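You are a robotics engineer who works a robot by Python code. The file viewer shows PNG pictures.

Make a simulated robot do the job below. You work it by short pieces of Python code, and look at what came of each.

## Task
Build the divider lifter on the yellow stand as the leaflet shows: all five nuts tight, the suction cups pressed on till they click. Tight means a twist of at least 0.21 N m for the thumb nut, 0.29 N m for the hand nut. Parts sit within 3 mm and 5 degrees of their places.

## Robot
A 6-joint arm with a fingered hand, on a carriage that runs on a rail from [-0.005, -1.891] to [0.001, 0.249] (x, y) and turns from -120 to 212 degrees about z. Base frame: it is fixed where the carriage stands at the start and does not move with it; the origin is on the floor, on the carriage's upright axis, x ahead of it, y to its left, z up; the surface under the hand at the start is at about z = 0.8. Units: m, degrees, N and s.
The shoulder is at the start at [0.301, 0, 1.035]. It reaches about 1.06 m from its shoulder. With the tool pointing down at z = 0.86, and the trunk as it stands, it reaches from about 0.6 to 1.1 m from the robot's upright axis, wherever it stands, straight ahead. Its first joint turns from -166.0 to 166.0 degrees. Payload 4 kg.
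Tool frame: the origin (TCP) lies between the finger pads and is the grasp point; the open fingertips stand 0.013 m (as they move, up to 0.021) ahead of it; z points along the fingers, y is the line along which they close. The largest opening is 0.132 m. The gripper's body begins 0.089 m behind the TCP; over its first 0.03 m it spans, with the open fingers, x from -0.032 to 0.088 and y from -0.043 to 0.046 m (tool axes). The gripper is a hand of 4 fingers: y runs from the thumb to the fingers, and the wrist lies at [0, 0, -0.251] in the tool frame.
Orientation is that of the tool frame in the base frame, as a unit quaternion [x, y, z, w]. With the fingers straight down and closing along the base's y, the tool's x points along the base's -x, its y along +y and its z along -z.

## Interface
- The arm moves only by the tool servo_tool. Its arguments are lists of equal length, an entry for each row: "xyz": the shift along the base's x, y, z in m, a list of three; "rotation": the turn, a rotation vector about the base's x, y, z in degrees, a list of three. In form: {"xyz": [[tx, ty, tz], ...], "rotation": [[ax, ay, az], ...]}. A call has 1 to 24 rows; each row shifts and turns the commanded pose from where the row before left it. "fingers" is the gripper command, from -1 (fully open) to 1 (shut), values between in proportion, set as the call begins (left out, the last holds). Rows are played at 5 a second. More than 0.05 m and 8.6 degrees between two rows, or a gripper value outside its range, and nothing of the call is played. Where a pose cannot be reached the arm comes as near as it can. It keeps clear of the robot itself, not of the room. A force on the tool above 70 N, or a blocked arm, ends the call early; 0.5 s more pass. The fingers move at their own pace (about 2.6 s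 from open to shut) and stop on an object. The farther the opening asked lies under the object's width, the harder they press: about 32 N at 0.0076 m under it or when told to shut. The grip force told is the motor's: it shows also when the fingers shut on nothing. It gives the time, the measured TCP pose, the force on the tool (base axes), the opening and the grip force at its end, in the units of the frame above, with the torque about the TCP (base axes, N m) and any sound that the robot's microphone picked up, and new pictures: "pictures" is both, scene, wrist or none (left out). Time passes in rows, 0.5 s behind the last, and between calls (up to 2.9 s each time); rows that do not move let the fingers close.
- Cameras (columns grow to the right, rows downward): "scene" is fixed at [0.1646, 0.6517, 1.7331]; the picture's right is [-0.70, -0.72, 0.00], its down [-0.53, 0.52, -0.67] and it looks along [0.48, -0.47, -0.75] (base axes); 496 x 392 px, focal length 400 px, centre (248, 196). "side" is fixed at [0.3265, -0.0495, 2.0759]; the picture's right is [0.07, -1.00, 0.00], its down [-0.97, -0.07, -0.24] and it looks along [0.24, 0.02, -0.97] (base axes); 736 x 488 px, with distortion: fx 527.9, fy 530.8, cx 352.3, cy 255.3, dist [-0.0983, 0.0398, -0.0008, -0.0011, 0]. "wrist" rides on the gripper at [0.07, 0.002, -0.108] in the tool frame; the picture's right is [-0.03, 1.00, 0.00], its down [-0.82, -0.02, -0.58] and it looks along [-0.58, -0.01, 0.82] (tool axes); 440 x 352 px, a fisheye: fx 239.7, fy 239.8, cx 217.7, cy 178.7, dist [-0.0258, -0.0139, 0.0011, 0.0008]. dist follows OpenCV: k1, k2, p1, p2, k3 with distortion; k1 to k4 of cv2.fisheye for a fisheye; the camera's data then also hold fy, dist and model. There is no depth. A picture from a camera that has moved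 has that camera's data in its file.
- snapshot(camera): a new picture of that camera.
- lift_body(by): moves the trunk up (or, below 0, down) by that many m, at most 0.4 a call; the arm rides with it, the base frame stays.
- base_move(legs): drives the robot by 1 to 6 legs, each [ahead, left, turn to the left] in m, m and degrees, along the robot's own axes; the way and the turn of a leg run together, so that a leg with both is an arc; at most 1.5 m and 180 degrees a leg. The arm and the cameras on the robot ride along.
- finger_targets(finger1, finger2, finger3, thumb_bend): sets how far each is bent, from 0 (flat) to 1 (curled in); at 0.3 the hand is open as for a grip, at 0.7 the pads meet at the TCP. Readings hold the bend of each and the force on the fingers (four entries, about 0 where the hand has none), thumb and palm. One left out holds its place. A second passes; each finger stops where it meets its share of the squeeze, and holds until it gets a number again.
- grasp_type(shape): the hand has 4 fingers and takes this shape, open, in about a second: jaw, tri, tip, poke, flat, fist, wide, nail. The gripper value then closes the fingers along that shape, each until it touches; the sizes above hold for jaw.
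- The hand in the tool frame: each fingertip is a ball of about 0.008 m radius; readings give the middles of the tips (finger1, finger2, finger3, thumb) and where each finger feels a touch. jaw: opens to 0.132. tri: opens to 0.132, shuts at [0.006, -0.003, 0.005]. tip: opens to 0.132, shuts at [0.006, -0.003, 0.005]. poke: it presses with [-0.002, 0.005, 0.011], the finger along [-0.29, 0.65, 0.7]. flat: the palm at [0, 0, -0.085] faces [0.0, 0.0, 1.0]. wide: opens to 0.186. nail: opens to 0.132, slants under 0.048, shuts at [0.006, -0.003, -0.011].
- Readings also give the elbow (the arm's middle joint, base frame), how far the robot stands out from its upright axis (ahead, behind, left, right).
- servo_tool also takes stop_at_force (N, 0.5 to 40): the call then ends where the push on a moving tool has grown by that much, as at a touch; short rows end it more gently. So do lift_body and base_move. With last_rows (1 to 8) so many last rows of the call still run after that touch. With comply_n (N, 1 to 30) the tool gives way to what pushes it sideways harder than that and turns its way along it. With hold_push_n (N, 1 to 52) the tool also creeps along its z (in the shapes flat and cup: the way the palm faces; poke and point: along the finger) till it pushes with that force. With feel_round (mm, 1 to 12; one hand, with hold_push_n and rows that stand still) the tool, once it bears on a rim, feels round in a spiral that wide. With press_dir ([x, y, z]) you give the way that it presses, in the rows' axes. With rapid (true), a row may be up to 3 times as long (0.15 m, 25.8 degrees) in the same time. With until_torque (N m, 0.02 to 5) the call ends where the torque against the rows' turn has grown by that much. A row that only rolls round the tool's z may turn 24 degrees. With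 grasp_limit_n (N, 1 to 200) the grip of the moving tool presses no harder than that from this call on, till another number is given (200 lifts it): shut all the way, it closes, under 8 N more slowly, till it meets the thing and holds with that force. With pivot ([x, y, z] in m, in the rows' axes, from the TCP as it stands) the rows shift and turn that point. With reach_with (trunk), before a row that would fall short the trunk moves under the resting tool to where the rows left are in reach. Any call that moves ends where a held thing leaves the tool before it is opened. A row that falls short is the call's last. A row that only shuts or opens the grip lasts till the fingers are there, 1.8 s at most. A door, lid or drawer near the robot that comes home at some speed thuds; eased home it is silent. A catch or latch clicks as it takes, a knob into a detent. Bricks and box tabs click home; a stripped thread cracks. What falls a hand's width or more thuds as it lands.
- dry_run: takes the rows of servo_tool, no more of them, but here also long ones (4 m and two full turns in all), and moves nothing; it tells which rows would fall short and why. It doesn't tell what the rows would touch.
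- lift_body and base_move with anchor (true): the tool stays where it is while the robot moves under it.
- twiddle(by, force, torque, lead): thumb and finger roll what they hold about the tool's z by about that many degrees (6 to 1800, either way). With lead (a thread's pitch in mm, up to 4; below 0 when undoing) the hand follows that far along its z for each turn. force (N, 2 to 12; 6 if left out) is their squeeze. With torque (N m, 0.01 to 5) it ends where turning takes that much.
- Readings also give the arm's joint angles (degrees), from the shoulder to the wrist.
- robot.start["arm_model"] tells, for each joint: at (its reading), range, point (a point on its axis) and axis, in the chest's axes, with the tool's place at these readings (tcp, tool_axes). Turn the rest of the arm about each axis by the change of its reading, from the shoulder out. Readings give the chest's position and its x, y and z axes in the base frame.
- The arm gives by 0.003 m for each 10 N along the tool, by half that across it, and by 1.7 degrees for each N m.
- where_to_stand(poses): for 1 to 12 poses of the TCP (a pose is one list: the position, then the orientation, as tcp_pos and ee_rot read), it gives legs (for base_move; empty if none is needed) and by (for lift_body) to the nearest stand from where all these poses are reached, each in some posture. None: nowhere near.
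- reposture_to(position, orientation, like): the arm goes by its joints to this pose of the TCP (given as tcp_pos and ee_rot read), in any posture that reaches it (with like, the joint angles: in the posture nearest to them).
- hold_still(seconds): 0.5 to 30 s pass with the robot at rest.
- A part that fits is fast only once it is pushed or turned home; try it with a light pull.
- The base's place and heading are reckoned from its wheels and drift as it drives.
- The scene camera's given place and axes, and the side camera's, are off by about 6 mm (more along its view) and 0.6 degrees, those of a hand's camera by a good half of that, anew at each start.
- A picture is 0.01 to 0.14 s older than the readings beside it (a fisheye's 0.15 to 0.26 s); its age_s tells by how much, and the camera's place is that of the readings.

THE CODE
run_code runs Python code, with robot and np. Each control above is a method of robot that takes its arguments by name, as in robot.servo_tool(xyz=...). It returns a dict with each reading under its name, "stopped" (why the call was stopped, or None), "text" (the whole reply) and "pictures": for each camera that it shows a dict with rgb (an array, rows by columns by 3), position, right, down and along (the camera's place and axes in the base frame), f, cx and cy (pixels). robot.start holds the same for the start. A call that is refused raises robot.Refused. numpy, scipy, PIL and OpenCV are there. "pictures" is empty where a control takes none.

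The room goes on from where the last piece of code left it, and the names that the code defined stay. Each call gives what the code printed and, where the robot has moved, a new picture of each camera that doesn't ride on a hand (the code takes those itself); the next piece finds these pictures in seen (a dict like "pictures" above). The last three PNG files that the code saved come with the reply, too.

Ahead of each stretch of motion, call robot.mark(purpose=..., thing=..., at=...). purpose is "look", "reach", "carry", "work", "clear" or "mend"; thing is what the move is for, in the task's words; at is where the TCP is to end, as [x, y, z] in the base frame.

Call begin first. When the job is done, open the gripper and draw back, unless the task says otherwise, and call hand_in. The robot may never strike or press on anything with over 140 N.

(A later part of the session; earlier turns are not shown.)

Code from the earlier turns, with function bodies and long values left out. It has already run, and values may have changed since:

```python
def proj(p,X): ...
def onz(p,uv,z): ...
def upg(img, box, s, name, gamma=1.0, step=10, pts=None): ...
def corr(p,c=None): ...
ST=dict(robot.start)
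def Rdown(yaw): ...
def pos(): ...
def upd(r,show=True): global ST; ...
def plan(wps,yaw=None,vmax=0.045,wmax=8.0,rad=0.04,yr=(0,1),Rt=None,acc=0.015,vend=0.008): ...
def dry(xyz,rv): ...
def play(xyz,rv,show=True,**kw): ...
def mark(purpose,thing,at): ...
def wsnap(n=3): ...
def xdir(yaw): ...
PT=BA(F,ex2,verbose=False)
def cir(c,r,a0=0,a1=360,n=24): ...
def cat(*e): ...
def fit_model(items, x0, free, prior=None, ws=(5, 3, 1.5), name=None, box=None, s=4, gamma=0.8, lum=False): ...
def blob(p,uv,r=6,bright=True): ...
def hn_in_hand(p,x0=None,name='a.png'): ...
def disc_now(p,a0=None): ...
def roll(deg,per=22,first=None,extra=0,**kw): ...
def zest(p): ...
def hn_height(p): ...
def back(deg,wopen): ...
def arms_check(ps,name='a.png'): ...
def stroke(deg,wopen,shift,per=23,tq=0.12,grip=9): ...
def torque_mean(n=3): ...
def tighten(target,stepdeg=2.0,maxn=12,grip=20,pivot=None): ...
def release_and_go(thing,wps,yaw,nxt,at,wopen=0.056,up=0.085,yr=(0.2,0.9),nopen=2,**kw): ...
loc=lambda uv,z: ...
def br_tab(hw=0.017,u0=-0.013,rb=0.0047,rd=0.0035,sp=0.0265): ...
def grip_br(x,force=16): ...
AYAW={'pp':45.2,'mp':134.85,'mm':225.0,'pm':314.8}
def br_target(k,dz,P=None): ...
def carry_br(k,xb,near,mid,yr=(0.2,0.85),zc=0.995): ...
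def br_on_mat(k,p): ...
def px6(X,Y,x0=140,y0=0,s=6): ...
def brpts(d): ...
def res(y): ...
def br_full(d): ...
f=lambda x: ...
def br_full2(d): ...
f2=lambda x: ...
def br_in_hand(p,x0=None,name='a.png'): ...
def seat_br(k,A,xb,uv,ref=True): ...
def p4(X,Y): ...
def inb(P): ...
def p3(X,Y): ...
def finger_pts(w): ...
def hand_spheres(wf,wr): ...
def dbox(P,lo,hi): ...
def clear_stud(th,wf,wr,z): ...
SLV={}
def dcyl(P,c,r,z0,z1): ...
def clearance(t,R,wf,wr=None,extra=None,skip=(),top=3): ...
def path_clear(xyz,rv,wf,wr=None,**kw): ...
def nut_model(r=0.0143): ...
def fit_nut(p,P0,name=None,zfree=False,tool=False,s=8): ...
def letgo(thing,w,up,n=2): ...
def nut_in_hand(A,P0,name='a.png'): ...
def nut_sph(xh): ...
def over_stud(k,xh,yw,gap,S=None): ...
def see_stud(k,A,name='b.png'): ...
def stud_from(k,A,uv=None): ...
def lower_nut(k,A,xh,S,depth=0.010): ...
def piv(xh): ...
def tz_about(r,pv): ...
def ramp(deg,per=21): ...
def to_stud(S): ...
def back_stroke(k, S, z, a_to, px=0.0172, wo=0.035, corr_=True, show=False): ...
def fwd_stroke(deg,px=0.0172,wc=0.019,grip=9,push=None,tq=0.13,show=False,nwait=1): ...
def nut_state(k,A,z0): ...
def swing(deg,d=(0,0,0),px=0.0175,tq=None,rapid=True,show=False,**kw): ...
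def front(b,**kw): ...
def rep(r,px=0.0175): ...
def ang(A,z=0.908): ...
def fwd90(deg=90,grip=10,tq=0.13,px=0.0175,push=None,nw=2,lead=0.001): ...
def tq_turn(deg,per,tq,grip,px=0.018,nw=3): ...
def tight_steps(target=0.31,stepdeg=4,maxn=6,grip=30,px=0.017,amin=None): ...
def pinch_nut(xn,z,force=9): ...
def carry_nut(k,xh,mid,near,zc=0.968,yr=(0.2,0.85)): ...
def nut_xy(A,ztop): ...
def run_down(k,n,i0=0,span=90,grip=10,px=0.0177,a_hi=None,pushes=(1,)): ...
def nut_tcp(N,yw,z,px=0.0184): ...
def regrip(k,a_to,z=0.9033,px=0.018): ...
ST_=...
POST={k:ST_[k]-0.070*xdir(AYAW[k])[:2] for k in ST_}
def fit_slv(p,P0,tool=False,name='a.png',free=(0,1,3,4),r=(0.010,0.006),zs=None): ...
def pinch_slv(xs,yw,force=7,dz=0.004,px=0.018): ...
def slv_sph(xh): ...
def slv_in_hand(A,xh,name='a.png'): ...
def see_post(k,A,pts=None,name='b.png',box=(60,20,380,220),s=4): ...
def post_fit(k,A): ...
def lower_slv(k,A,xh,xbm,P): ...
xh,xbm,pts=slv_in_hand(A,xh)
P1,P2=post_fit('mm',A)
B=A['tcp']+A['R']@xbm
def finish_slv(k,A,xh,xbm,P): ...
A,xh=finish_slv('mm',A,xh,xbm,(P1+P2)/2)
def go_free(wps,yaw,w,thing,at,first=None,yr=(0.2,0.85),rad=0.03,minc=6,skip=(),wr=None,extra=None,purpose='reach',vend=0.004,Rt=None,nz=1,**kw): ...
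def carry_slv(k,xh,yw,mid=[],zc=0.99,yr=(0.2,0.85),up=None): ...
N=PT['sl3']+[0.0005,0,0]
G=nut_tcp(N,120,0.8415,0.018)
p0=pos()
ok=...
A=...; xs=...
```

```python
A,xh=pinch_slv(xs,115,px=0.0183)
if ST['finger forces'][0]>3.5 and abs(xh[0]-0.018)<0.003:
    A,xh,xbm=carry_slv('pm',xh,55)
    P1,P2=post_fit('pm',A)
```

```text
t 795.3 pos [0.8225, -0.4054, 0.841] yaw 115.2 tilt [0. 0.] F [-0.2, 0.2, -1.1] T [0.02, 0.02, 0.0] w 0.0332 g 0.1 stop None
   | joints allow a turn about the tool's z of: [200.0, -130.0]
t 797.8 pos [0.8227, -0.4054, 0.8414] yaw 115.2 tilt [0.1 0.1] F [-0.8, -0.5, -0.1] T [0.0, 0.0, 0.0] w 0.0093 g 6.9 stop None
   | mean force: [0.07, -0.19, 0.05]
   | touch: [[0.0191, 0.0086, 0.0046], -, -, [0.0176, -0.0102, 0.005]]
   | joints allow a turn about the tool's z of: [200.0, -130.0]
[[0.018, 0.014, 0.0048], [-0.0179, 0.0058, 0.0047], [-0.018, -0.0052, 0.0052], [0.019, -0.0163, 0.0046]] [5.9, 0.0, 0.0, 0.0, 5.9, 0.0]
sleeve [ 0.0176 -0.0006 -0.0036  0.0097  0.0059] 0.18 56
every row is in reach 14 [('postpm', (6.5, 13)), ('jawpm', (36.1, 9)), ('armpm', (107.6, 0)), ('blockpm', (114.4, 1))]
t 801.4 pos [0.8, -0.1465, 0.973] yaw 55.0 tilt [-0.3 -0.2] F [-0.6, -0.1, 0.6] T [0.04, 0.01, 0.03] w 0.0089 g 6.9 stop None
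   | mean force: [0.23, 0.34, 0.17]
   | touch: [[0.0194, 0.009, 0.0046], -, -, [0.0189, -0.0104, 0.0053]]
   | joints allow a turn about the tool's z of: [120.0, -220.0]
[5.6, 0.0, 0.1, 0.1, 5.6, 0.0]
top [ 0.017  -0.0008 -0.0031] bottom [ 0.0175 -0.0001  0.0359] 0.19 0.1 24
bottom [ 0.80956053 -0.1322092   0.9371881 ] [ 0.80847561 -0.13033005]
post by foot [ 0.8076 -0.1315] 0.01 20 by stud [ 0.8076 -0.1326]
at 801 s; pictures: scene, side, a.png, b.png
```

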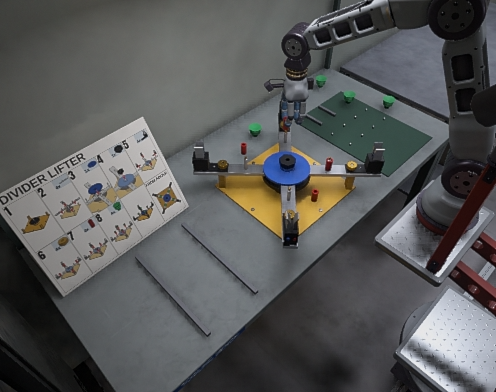

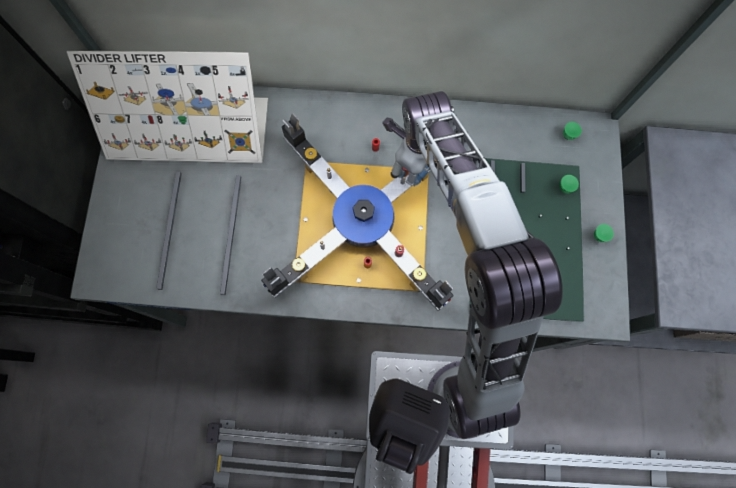

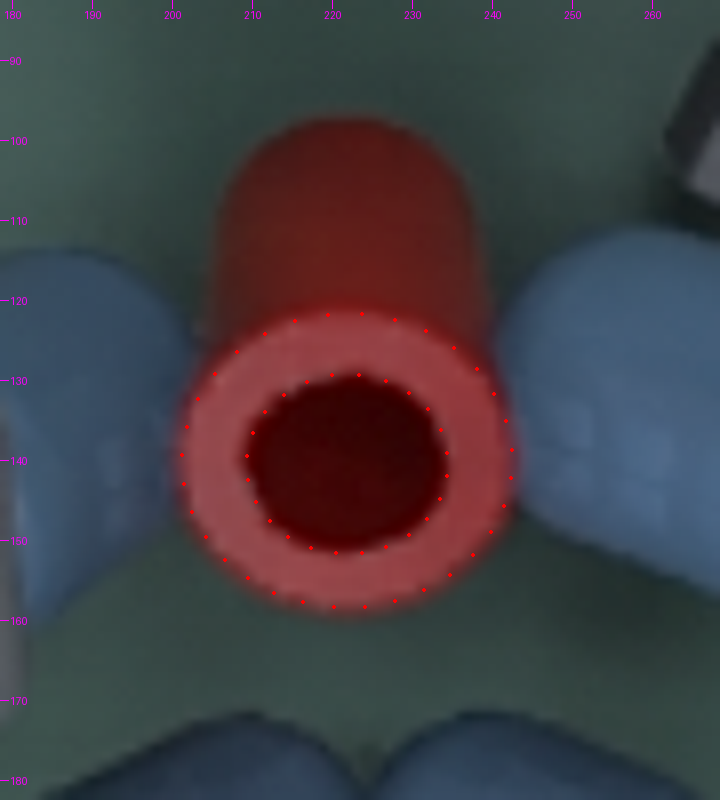

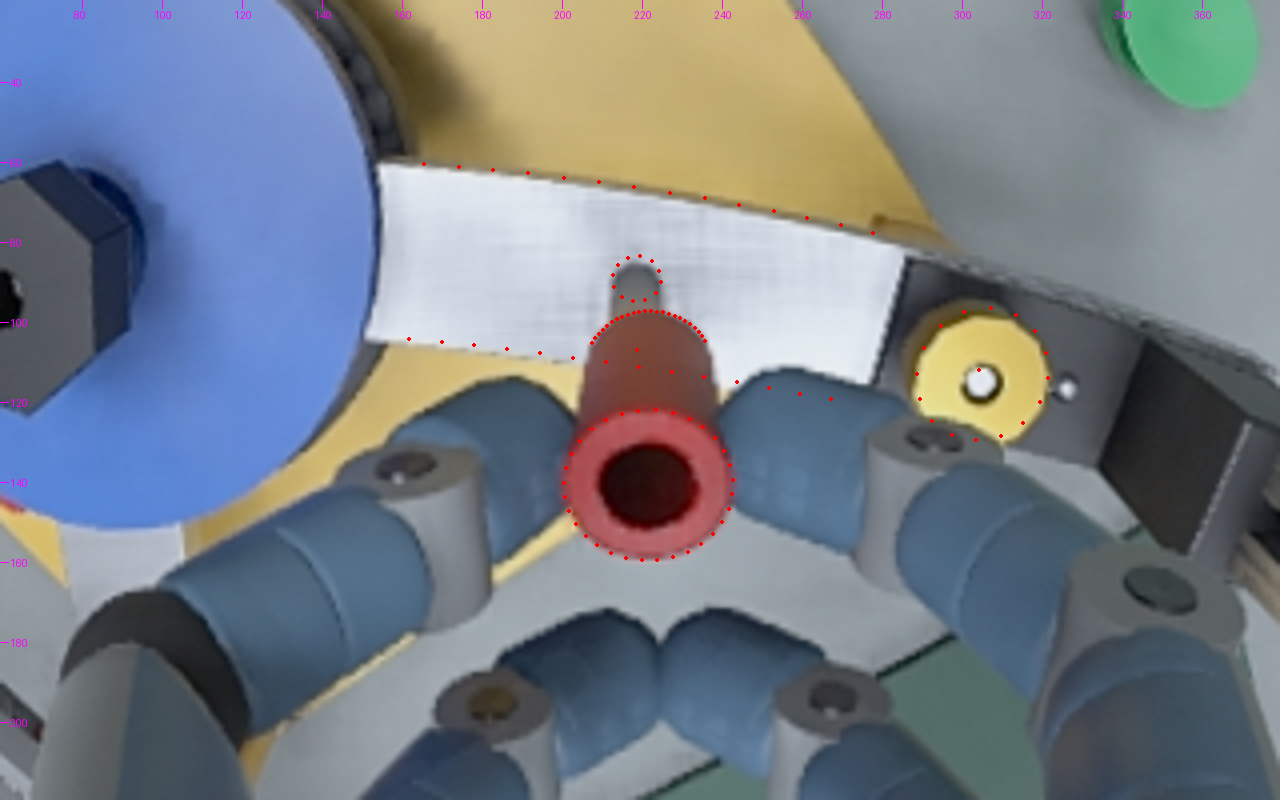

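```python
def put_slv(k,A,xh,xbm):
    P1,P2=post_fit(k,A); POST[k]=0.7*P1+0.3*P2
    A,xh=lower_slv(k,A,xh,xbm,POST[k])
    if (A['tcp']+A['R']@xh)[2]>0.94:
        A=wsnap(4); xh,xbm,pts=slv_in_hand(A,xh); P1,P2=post_fit(k,A)
        A,xh=finish_slv(k,A,xh,xbm,0.7*P1+0.3*P2)
    return A,xh
A,xh=put_slv('pm',A,xh,xbm)
```

```text
post by foot [ 0.8076 -0.1315] 0.01 20 by stud [ 0.8076 -0.1326]
shift [-0.002   0.0004  0.    ] height 0.05518809908394384
t 805.1 pos [0.7976, -0.1476, 0.9186] yaw 55.0 tilt [-0.2 -0.1] F [-0.8, 0.2, 2.3] T [0.02, 0.01, -0.02] w 0.008 g 7.4 stop None
   | touch: [[0.0188, 0.0095, 0.0054], -, -, [0.0186, -0.0097, 0.0045]]
   | joints allow a turn about the tool's z of: [120.0, -220.0]
top [ 0.0167 -0.0002 -0.0026] bottom [ 0.0173 -0.0004  0.0364] 0.29 0.08 24
top [ 0.80752855 -0.13347267  0.92033758] [5.8, 0.0, 0.1, 0.1, 6.1, 0.1]
at 805 s; pictures: scene, side, b.png
```

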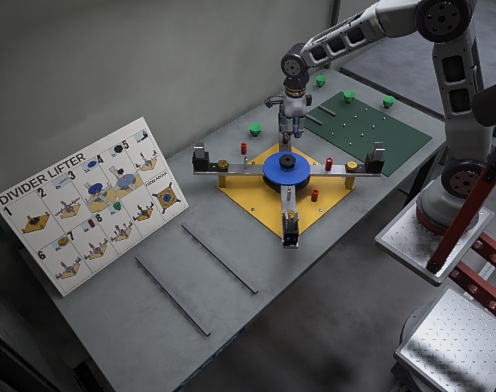

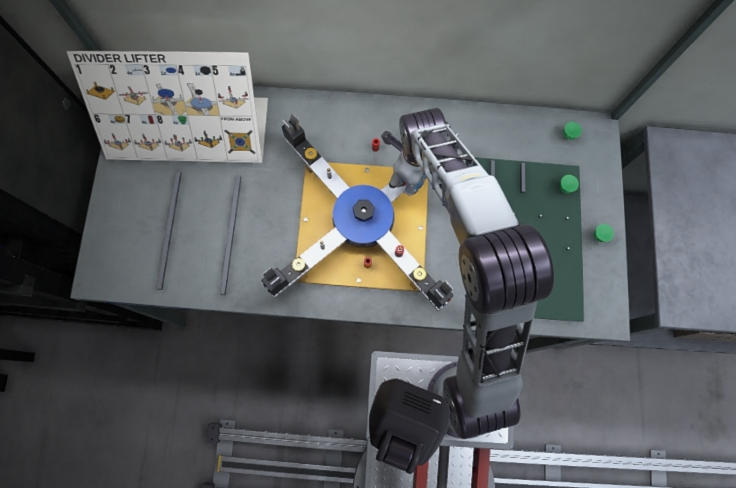

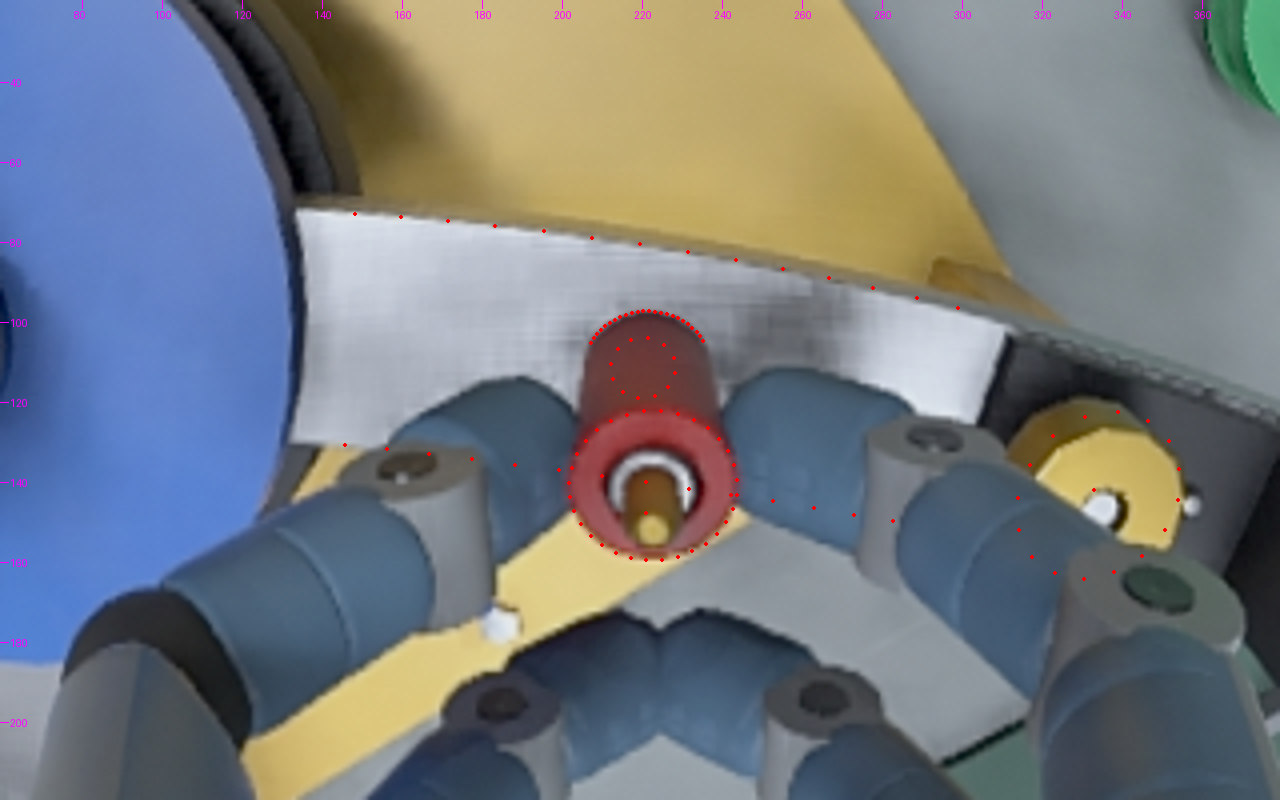

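```python
SLV['pm']=1
N=np.array([0.9295,-0.0635,0.839]); G=nut_tcp(N,20,0.835,0.018); p0=pos()
ok=go_free([[p0[0],p0[1],0.968],[0.885,-0.085,0.96],G+[0,0,0.07],G+[0,0,0.032]],20,0.032,'red sleeve',G,first=letgo('red sleeve',0.032,0.05),yr=(0.2,0.85),skip=('slvpm',),minc=6,rad=0.03,nz=2)
if ok:
    A=wsnap(4); xs=fit_slv(A,N); upg(A['rgb'],(0,0,440,352),2,'b.png',0.7,step=20)
```

```text
every row is in reach 9 [('postpm', (10.8, 0)), ('armpm', (52.7, 8)), ('nutpm', (59.5, 6))]
t 806.9 pos [0.7987, -0.1458, 0.9151] yaw 55.0 tilt [-0.2 -0.1] F [0.1, 0.0, -0.4] T [-0.01, 0.02, -0.02] w 0.0311 g 0.1 stop None
   | mean force: [-0.03, -0.25, 0.74]
   | joints allow a turn about the tool's z of: [120.0, -220.0]
[0.1, 0.0, 0.0, 0.0, 0.0, 0.0]
t 809.1 pos [0.9124, -0.0679, 0.8666] yaw 19.8 tilt [0. 0.] F [-0.2, -0.2, 0.5] T [0.02, 0.0, 0.0] w 0.0309 g 0.0 stop None
   | mean force: [0.51, -0.2, -0.07]
   | joints allow a turn about the tool's z of: [80.0, -260.0]
sleeve [ 0.9277 -0.0628  0.839   0.0103  0.0059] 0.44 26
at 809 s; pictures: scene, side, a.png, b.png
```

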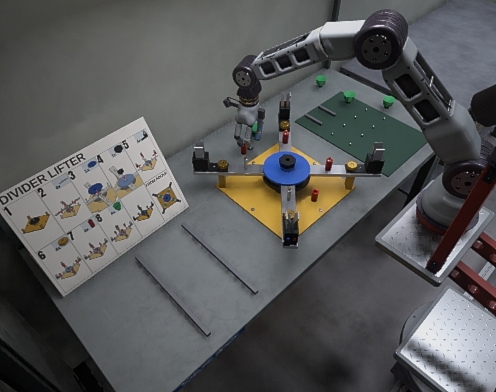

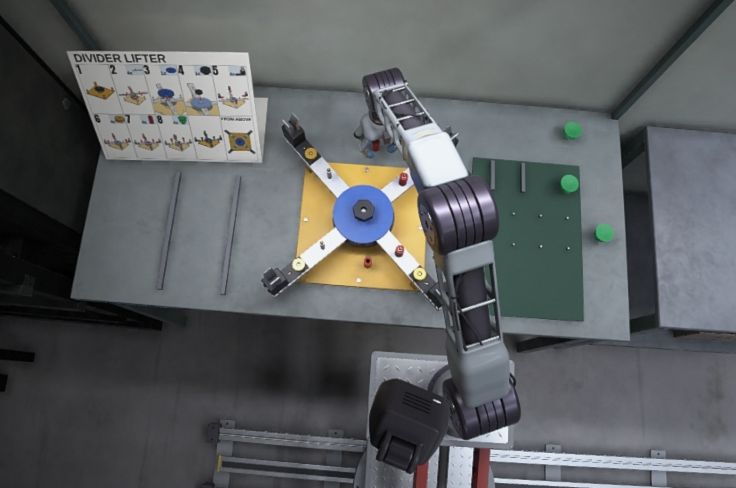

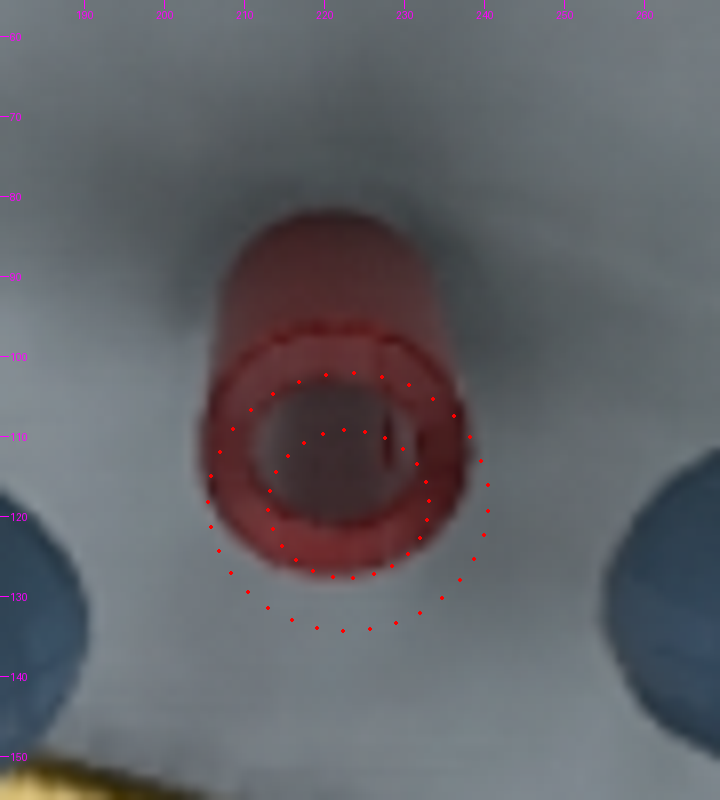

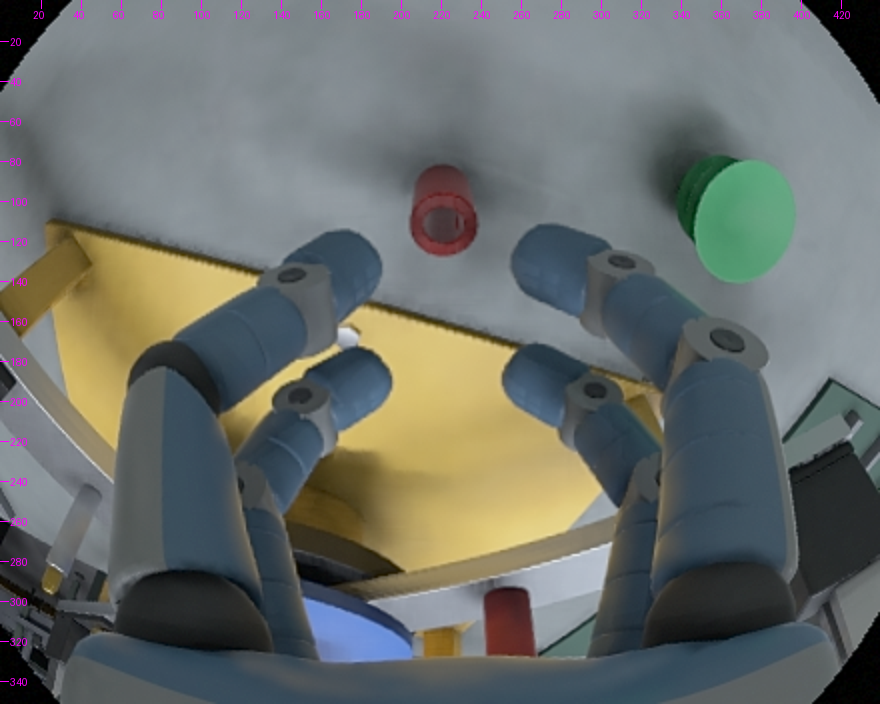

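```python
P0=onz(corr(A),np.array([221.25,111.8]),0.8395)
f=lambda x: cat(cir(x[:3],0.0099,n=32),cir(x[:3],0.006,n=24))
x,sd,e,n=fit_model([(corr(A),f)],P0,[0,1],ws=(2,1.5),name='a.png',box=(176,60,266,160),s=8); print(P0,x,e,n); xs=x
```

```text
[ 0.9316295  -0.06030006  0.8395    ] [ 0.93141159 -0.06045394  0.8395    ] 0.24400124239387608 54
at 809 s; pictures: a.png
```

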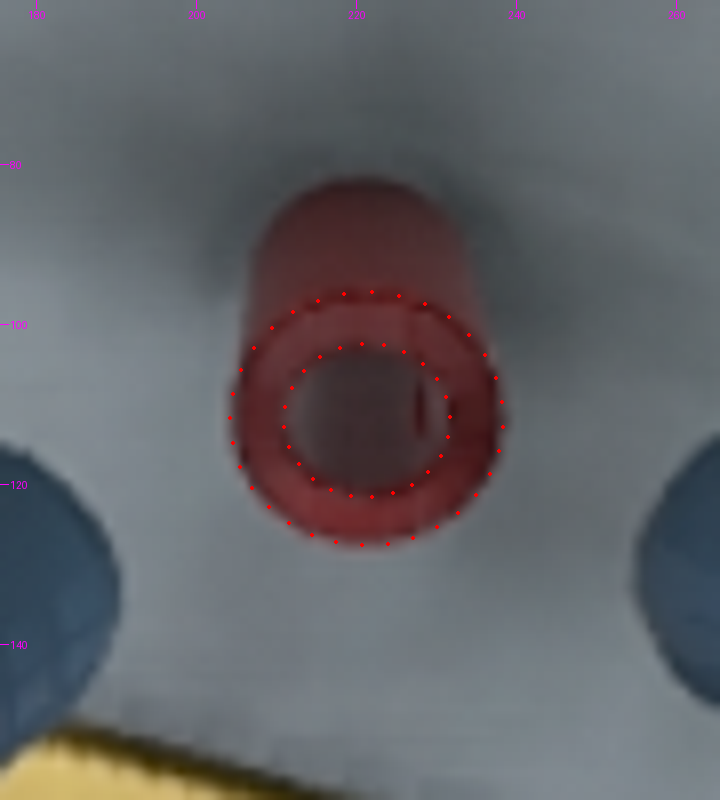

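```python
A,xh=pinch_slv(xs,15,px=0.0183)
if ST['finger forces'][0]>3.5 and abs(xh[0]-0.018)<0.003:
    A,xh,xbm=carry_slv('pp',xh,-20)
    P1,P2=post_fit('pp',A)
```

```text
t 810.4 pos [0.9143, -0.064, 0.8344] yaw 15.2 tilt [-0.1 -0. ] F [0.3, 0.6, -0.1] T [0.0, 0.02, 0.0] w 0.0309 g 0.0 stop None
   | joints allow a turn about the tool's z of: [70.0, -270.0]
t 812.5 pos [0.9144, -0.064, 0.8346] yaw 15.2 tilt [-0.1 -0. ] F [-0.5, -0.8, -0.2] T [0.01, -0.04, -0.02] w 0.0094 g 6.4 stop None
   | mean force: [0.06, -0.02, 0.17]
   | touch: [[0.0174, 0.0077, 0.0051], -, -, [0.0186, -0.0108, 0.0049]]
   | joints allow a turn about the tool's z of: [70.0, -270.0]
[[0.0185, 0.0139, 0.0057], [-0.0174, 0.006, 0.0044], [-0.0177, -0.0055, 0.0047], [0.0183, -0.0164, 0.0054]] [6.6, 0.0, 0.0, 0.1, 6.6, 0.0]
sleeve [ 0.0173 -0.0012 -0.0046  0.01    0.0061] 0.32 56
every row is in reach 10 [('postpp', (6.5, 9)), ('armpm', (55.9, 0)), ('slvpm', (83.6, 3))]
t 815.2 pos [0.7917, 0.0511, 0.9705] yaw -20.1 tilt [ 0.1 -0.1] F [0.5, -0.1, -0.1] T [0.0, 0.04, -0.02] w 0.0093 g 7.2 stop None
   | mean force: [-0.1, 0.59, -0.14]
   | touch: [[0.0189, 0.0077, 0.0054], -, -, [0.0195, -0.0104, 0.0048]]
   | joints allow a turn about the tool's z of: [20.0, -320.0]
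[6.5, 0.0, 0.1, 0.0, 6.4, 0.1]
top [ 0.0173 -0.0013 -0.0043] bottom [ 0.0173 -0.0006  0.0347] 0.19 0.09 24
bottom [0.80824087 0.04575631 0.93580542] [0.80887561 0.04733005]
post by foot [0.8089 0.0467] 0.09 20 by stud [0.8095 0.0466]
at 815 s; pictures: scene, side, a.png, b.png
```

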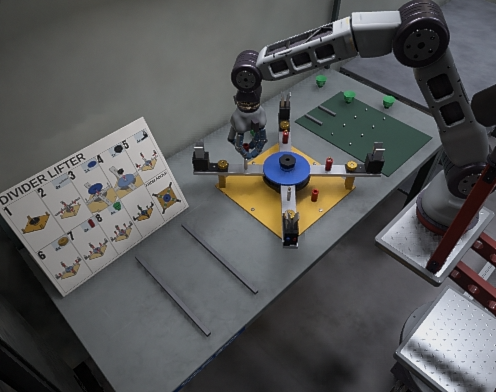

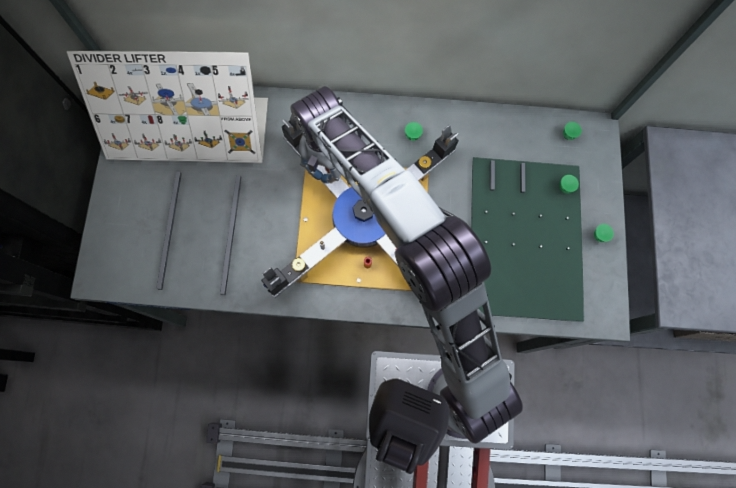

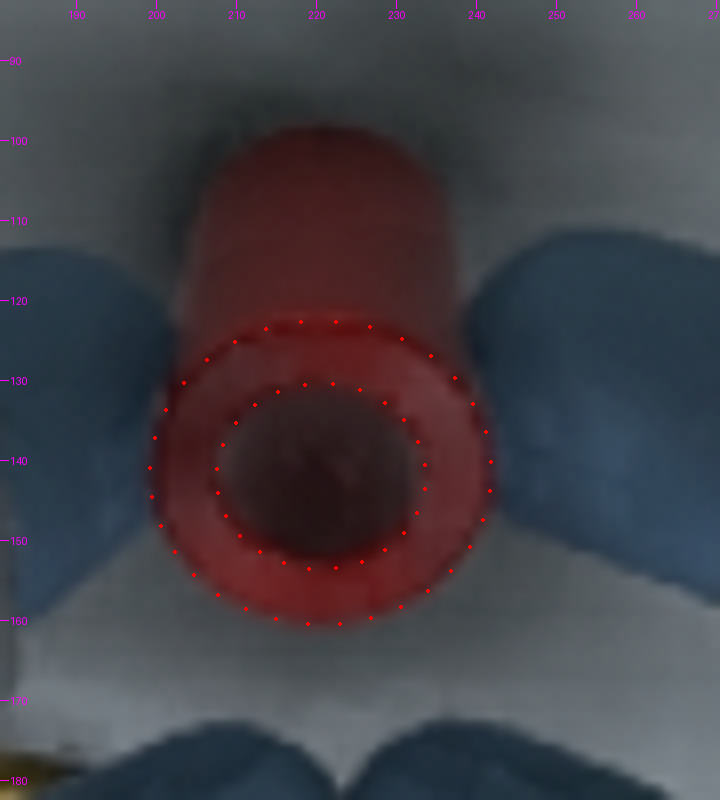

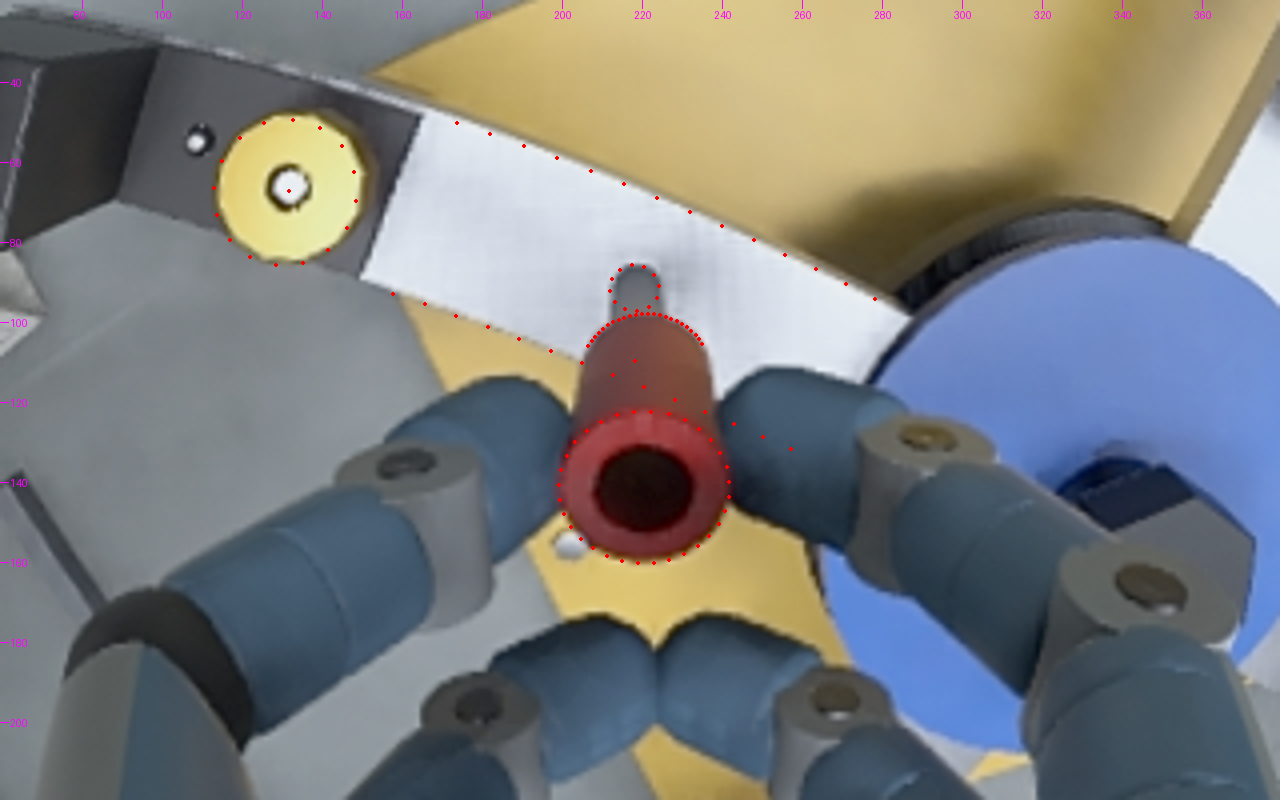

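```python
A,xh=put_slv('pp',A,xh,xbm)
N=PT['sl1']+[0.0005,0,0]
SLV['pp']=1
for yw in (-26,-23,-20,-17,-14):
    for z in (0.846,0.849):
        t=nut_tcp(N,yw,z,0.018); print(yw,z,sorted(set(clearance(t+[0,0,dz],Rdown(yw),0.029)[j] for dz in np.arange(0,0.16,0.005) for j in (0,1)))[:1],clearance(t,Rdown(yw),0.029,top=4))
```

```text
post by foot [0.8089 0.0467] 0.09 20 by stud [0.8095 0.0466]
shift [0.0008 0.0009 0.    ] height 0.053805420871394616
t 818.7 pos [0.7913, 0.0516, 0.9161] yaw -20.1 tilt [ 0.1 -0.1] F [1.0, -0.4, -0.6] T [-0.02, 0.02, -0.01] w 0.0093 g 6.8 stop None
   | touch: [[0.0182, 0.0079, 0.0052], -, -, [0.0193, -0.0102, 0.005]]
   | joints allow a turn about the tool's z of: [20.0, -320.0]
top [ 0.0168 -0.0012 -0.0036] bottom [ 0.0173 -0.0006  0.0354] 0.27 0.09 23
top [0.80783378 0.04760357 0.92003927] [6.7, 0.1, 0.1, 0.0, 6.6, 0.1]
-26 0.846 [(3.6, 'disc')] [(3.6, 'disc'), (12.7, 'armmp'), (14.3, 'armmm'), (24.5, 'slvmm')]
-26 0.849 [(4.0, 'disc')] [(4.0, 'disc'), (13.6, 'armmp'), (14.6, 'armmm'), (24.5, 'slvmm')]
-23 0.846 [(6.1, 'disc')] [(6.1, 'disc'), (12.2, 'armmm'), (13.6, 'armmp'), (22.2, 'slvmm')]
-23 0.849 [(6.3, 'disc')] [(6.3, 'disc'), (12.5, 'armmm'), (14.4, 'armmp'), (22.2, 'slvmm')]
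-20 0.846 [(8.5, 'disc')] [(8.5, 'disc'), (10.1, 'armmm'), (14.5, 'armmp'), (19.9, 'slvmm')]
-20 0.849 [(8.7, 'disc')] [(8.7, 'disc'), (10.4, 'armmm'), (15.3, 'armmp'), (19.9, 'slvmm')]
-17 0.846 [(8.1, 'armmm')] [(8.1, 'armmm'), (11.0, 'disc'), (15.6, 'armmp'), (17.7, 'slvmm')]
-17 0.849 [(8.4, 'armmm')] [(8.4, 'armmm'), (11.1, 'disc'), (16.3, 'armmp'), (17.7, 'slvmm')]
-14 0.846 [(6.1, 'armmm')] [(6.1, 'armmm'), (13.4, 'disc'), (15.6, 'slvmm'), (16.7, 'armmp')]
-14 0.849 [(6.4, 'armmm')] [(6.4, 'armmm'), (13.5, 'disc'), (15.6, 'slvmm'), (17.4, 'armmp')]
at 819 s; pictures: scene, side, b.png
```

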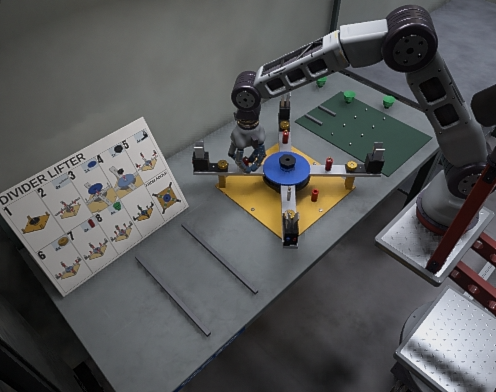

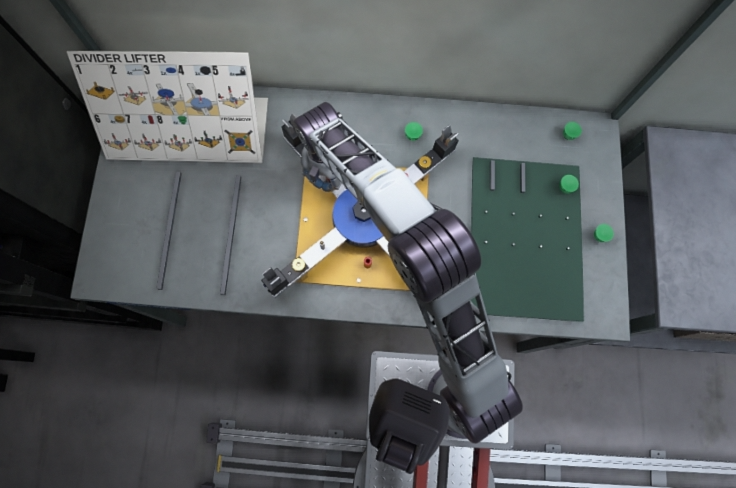

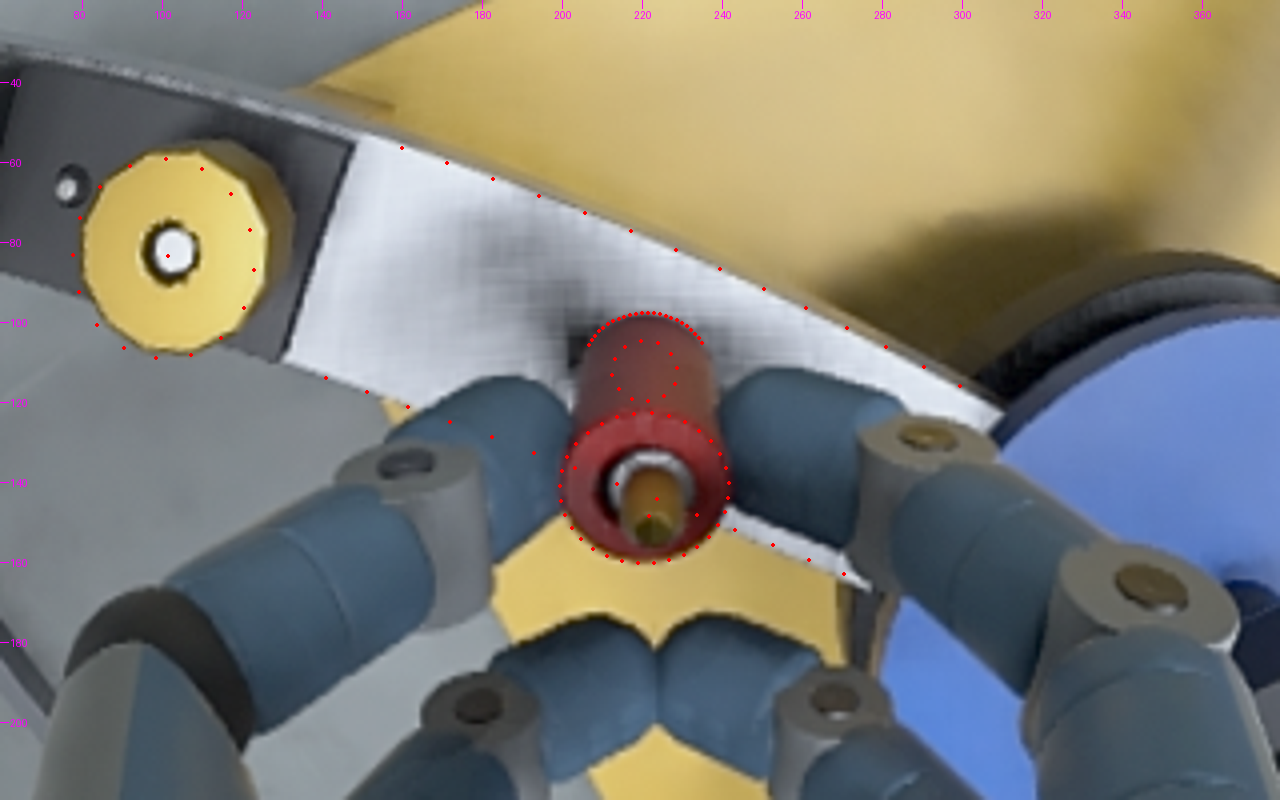

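```python
G=nut_tcp(N,-19,0.8445,0.018); p0=pos()
ok=go_free([[p0[0],p0[1],0.968],[G[0],G[1],0.968],G+[0,0,0.04]],-19,0.03,'red sleeve',G,first=letgo('red sleeve',0.03,0.05),yr=(0.2,0.7),skip=('slvpp',),minc=6,rad=0.03,nz=2)
if ok:
    A=wsnap(4); xs=fit_slv(A,N); upg(A['rgb'],(0,0,440,352),2,'b.png',0.7,step=20)
```

```text
every row is in reach 11 [('postpp', (8.7, 0)), ('disc', (11.9, 10)), ('slvmm', (27.6, 8)), ('hn', (34.0, 4))]
t 820.3 pos [0.7913, 0.0516, 0.9162] yaw -20.1 tilt [ 0.1 -0.1] F [0.2, 0.1, -0.5] T [-0.03, 0.01, 0.0] w 0.0314 g 0.0 stop None
   | mean force: [-0.04, 0.0, 0.13]
   | joints allow a turn about the tool's z of: [20.0, -320.0]
[0.0, 0.0, 0.0, 0.0, 0.0, 0.0]
t 823.0 pos [0.5996, -0.0558, 0.8863] yaw -19.0 tilt [-0.1  0. ] F [-0.5, 0.3, 0.6] T [-0.01, 0.02, 0.0] w 0.0316 g 0.0 stop None
   | mean force: [-0.05, 0.15, -0.22]
   | joints allow a turn about the tool's z of: [20.0, -320.0]
sleeve [ 0.6158 -0.0606  0.8475  0.0099  0.006 ] 0.19 56
at 823 s; pictures: scene, side, a.png, b.png
```

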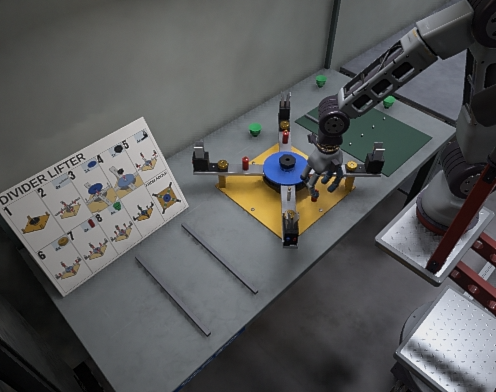

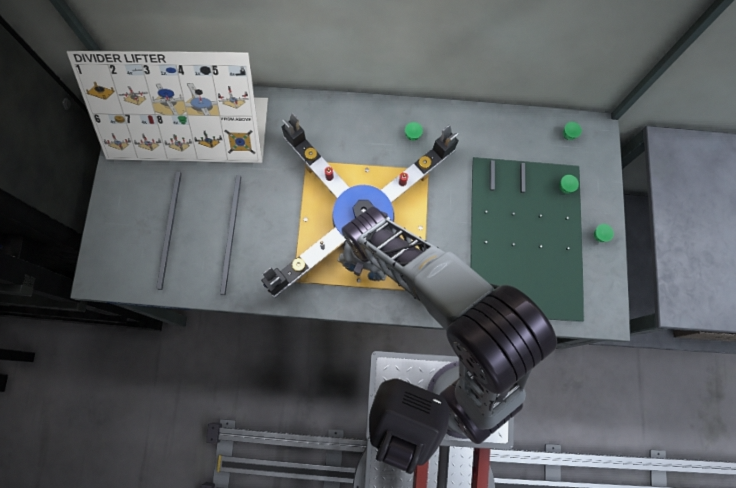

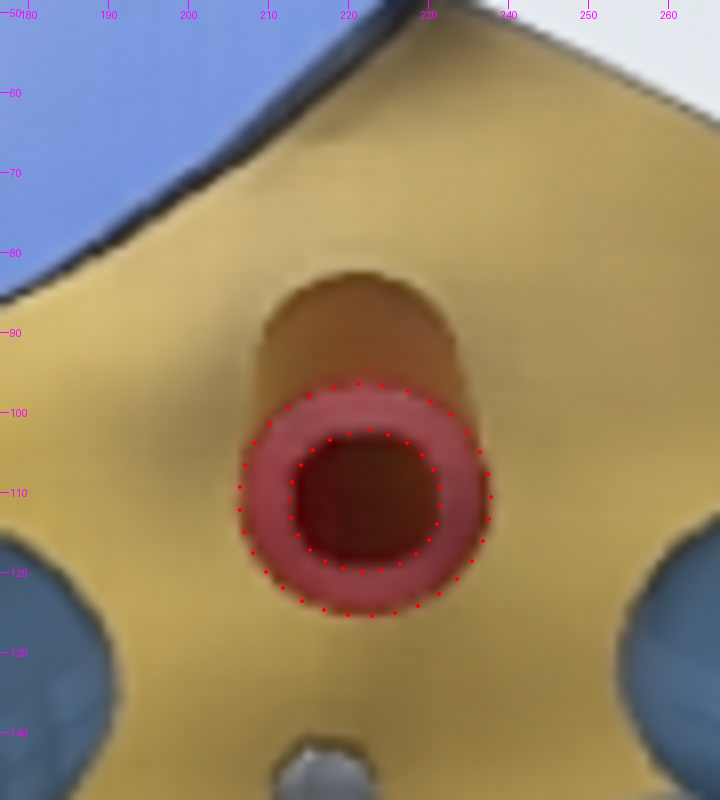

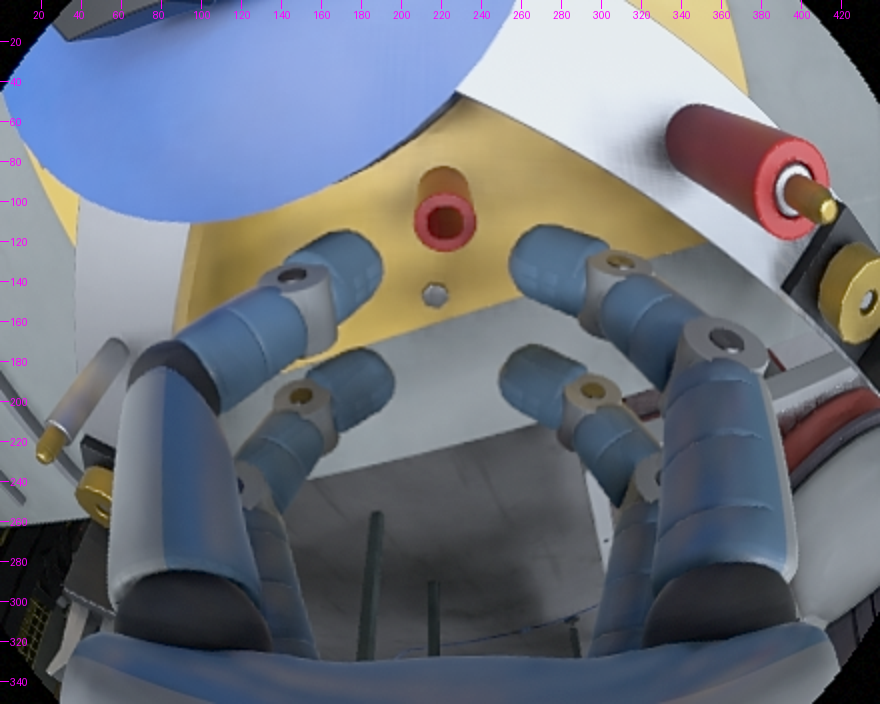

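```python
xs=np.r_[onz(corr(A),proj(corr(A),[xs[:3]])[0],0.8485)]
A,xh=pinch_slv(xs,-19,px=0.0183,dz=0.0035)
if ST['finger forces'][0]>3.5 and abs(xh[0]-0.018)<0.003:
    A,xh,xbm=carry_slv('mp',xh,35,yr=(0.38,0.92),up=0.992,zc=0.992)
    if A is not None: P1,P2=post_fit('mp',A)
```

```text
t 824.3 pos [0.5991, -0.0545, 0.8441] yaw -19.0 tilt [-0.1  0. ] F [0.0, -0.2, 0.6] T [0.01, 0.0, -0.02] w 0.0316 g 0.0 stop None
   | joints allow a turn about the tool's z of: [20.0, -320.0]
t 826.6 pos [0.5992, -0.0544, 0.8445] yaw -19.0 tilt [-0.1  0. ] F [-0.2, 0.6, 0.5] T [0.01, -0.02, 0.02] w 0.0125 g 6.8 stop None
   | mean force: [-0.07, -0.09, 0.16]
   | touch: [[0.0181, 0.0086, 0.005], -, -, [0.0163, -0.0111, 0.0049]]
   | joints allow a turn about the tool's z of: [20.0, -320.0]
[[0.0183, 0.0153, 0.0054], [-0.0182, 0.0062, 0.0048], [-0.0183, -0.0051, 0.0032], [0.0177, -0.0158, 0.0047]] [5.5, 0.1, 0.0, 0.1, 5.2, 0.1]
sleeve [ 0.017  -0.0008 -0.0046  0.0098  0.0059] 0.26 56
every row is in reach 12 [('postmp', (6.5, 11)), ('disc', (10.8, 0))]
t 829.7 pos [0.621, 0.0362, 0.9703] yaw 35.2 tilt [ 0.1 -0.1] F [0.9, -0.3, -0.4] T [-0.01, 0.03, 0.0] w 0.0122 g 6.9 stop None
   | mean force: [-0.16, 0.07, -0.14]
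   | touch: [[0.0174, 0.0086, 0.0046], -, -, [0.016, -0.011, 0.0054]]
   | joints allow a turn about the tool's z of: [70.0, -270.0]
[5.5, 0.0, 0.0, 0.0, 5.3, 0.0]
top [ 0.0163 -0.0011 -0.0035] bottom [ 0.0165 -0.0006  0.0355] 0.19 0.05 24
bottom [0.63483645 0.04554959 0.93470116] [0.63316772 0.04757311]
post by foot [0.6322 0.0462] 0.01 20 by stud [0.6326 0.0472]
at 830 s; pictures: scene, side, a.png, b.png
```

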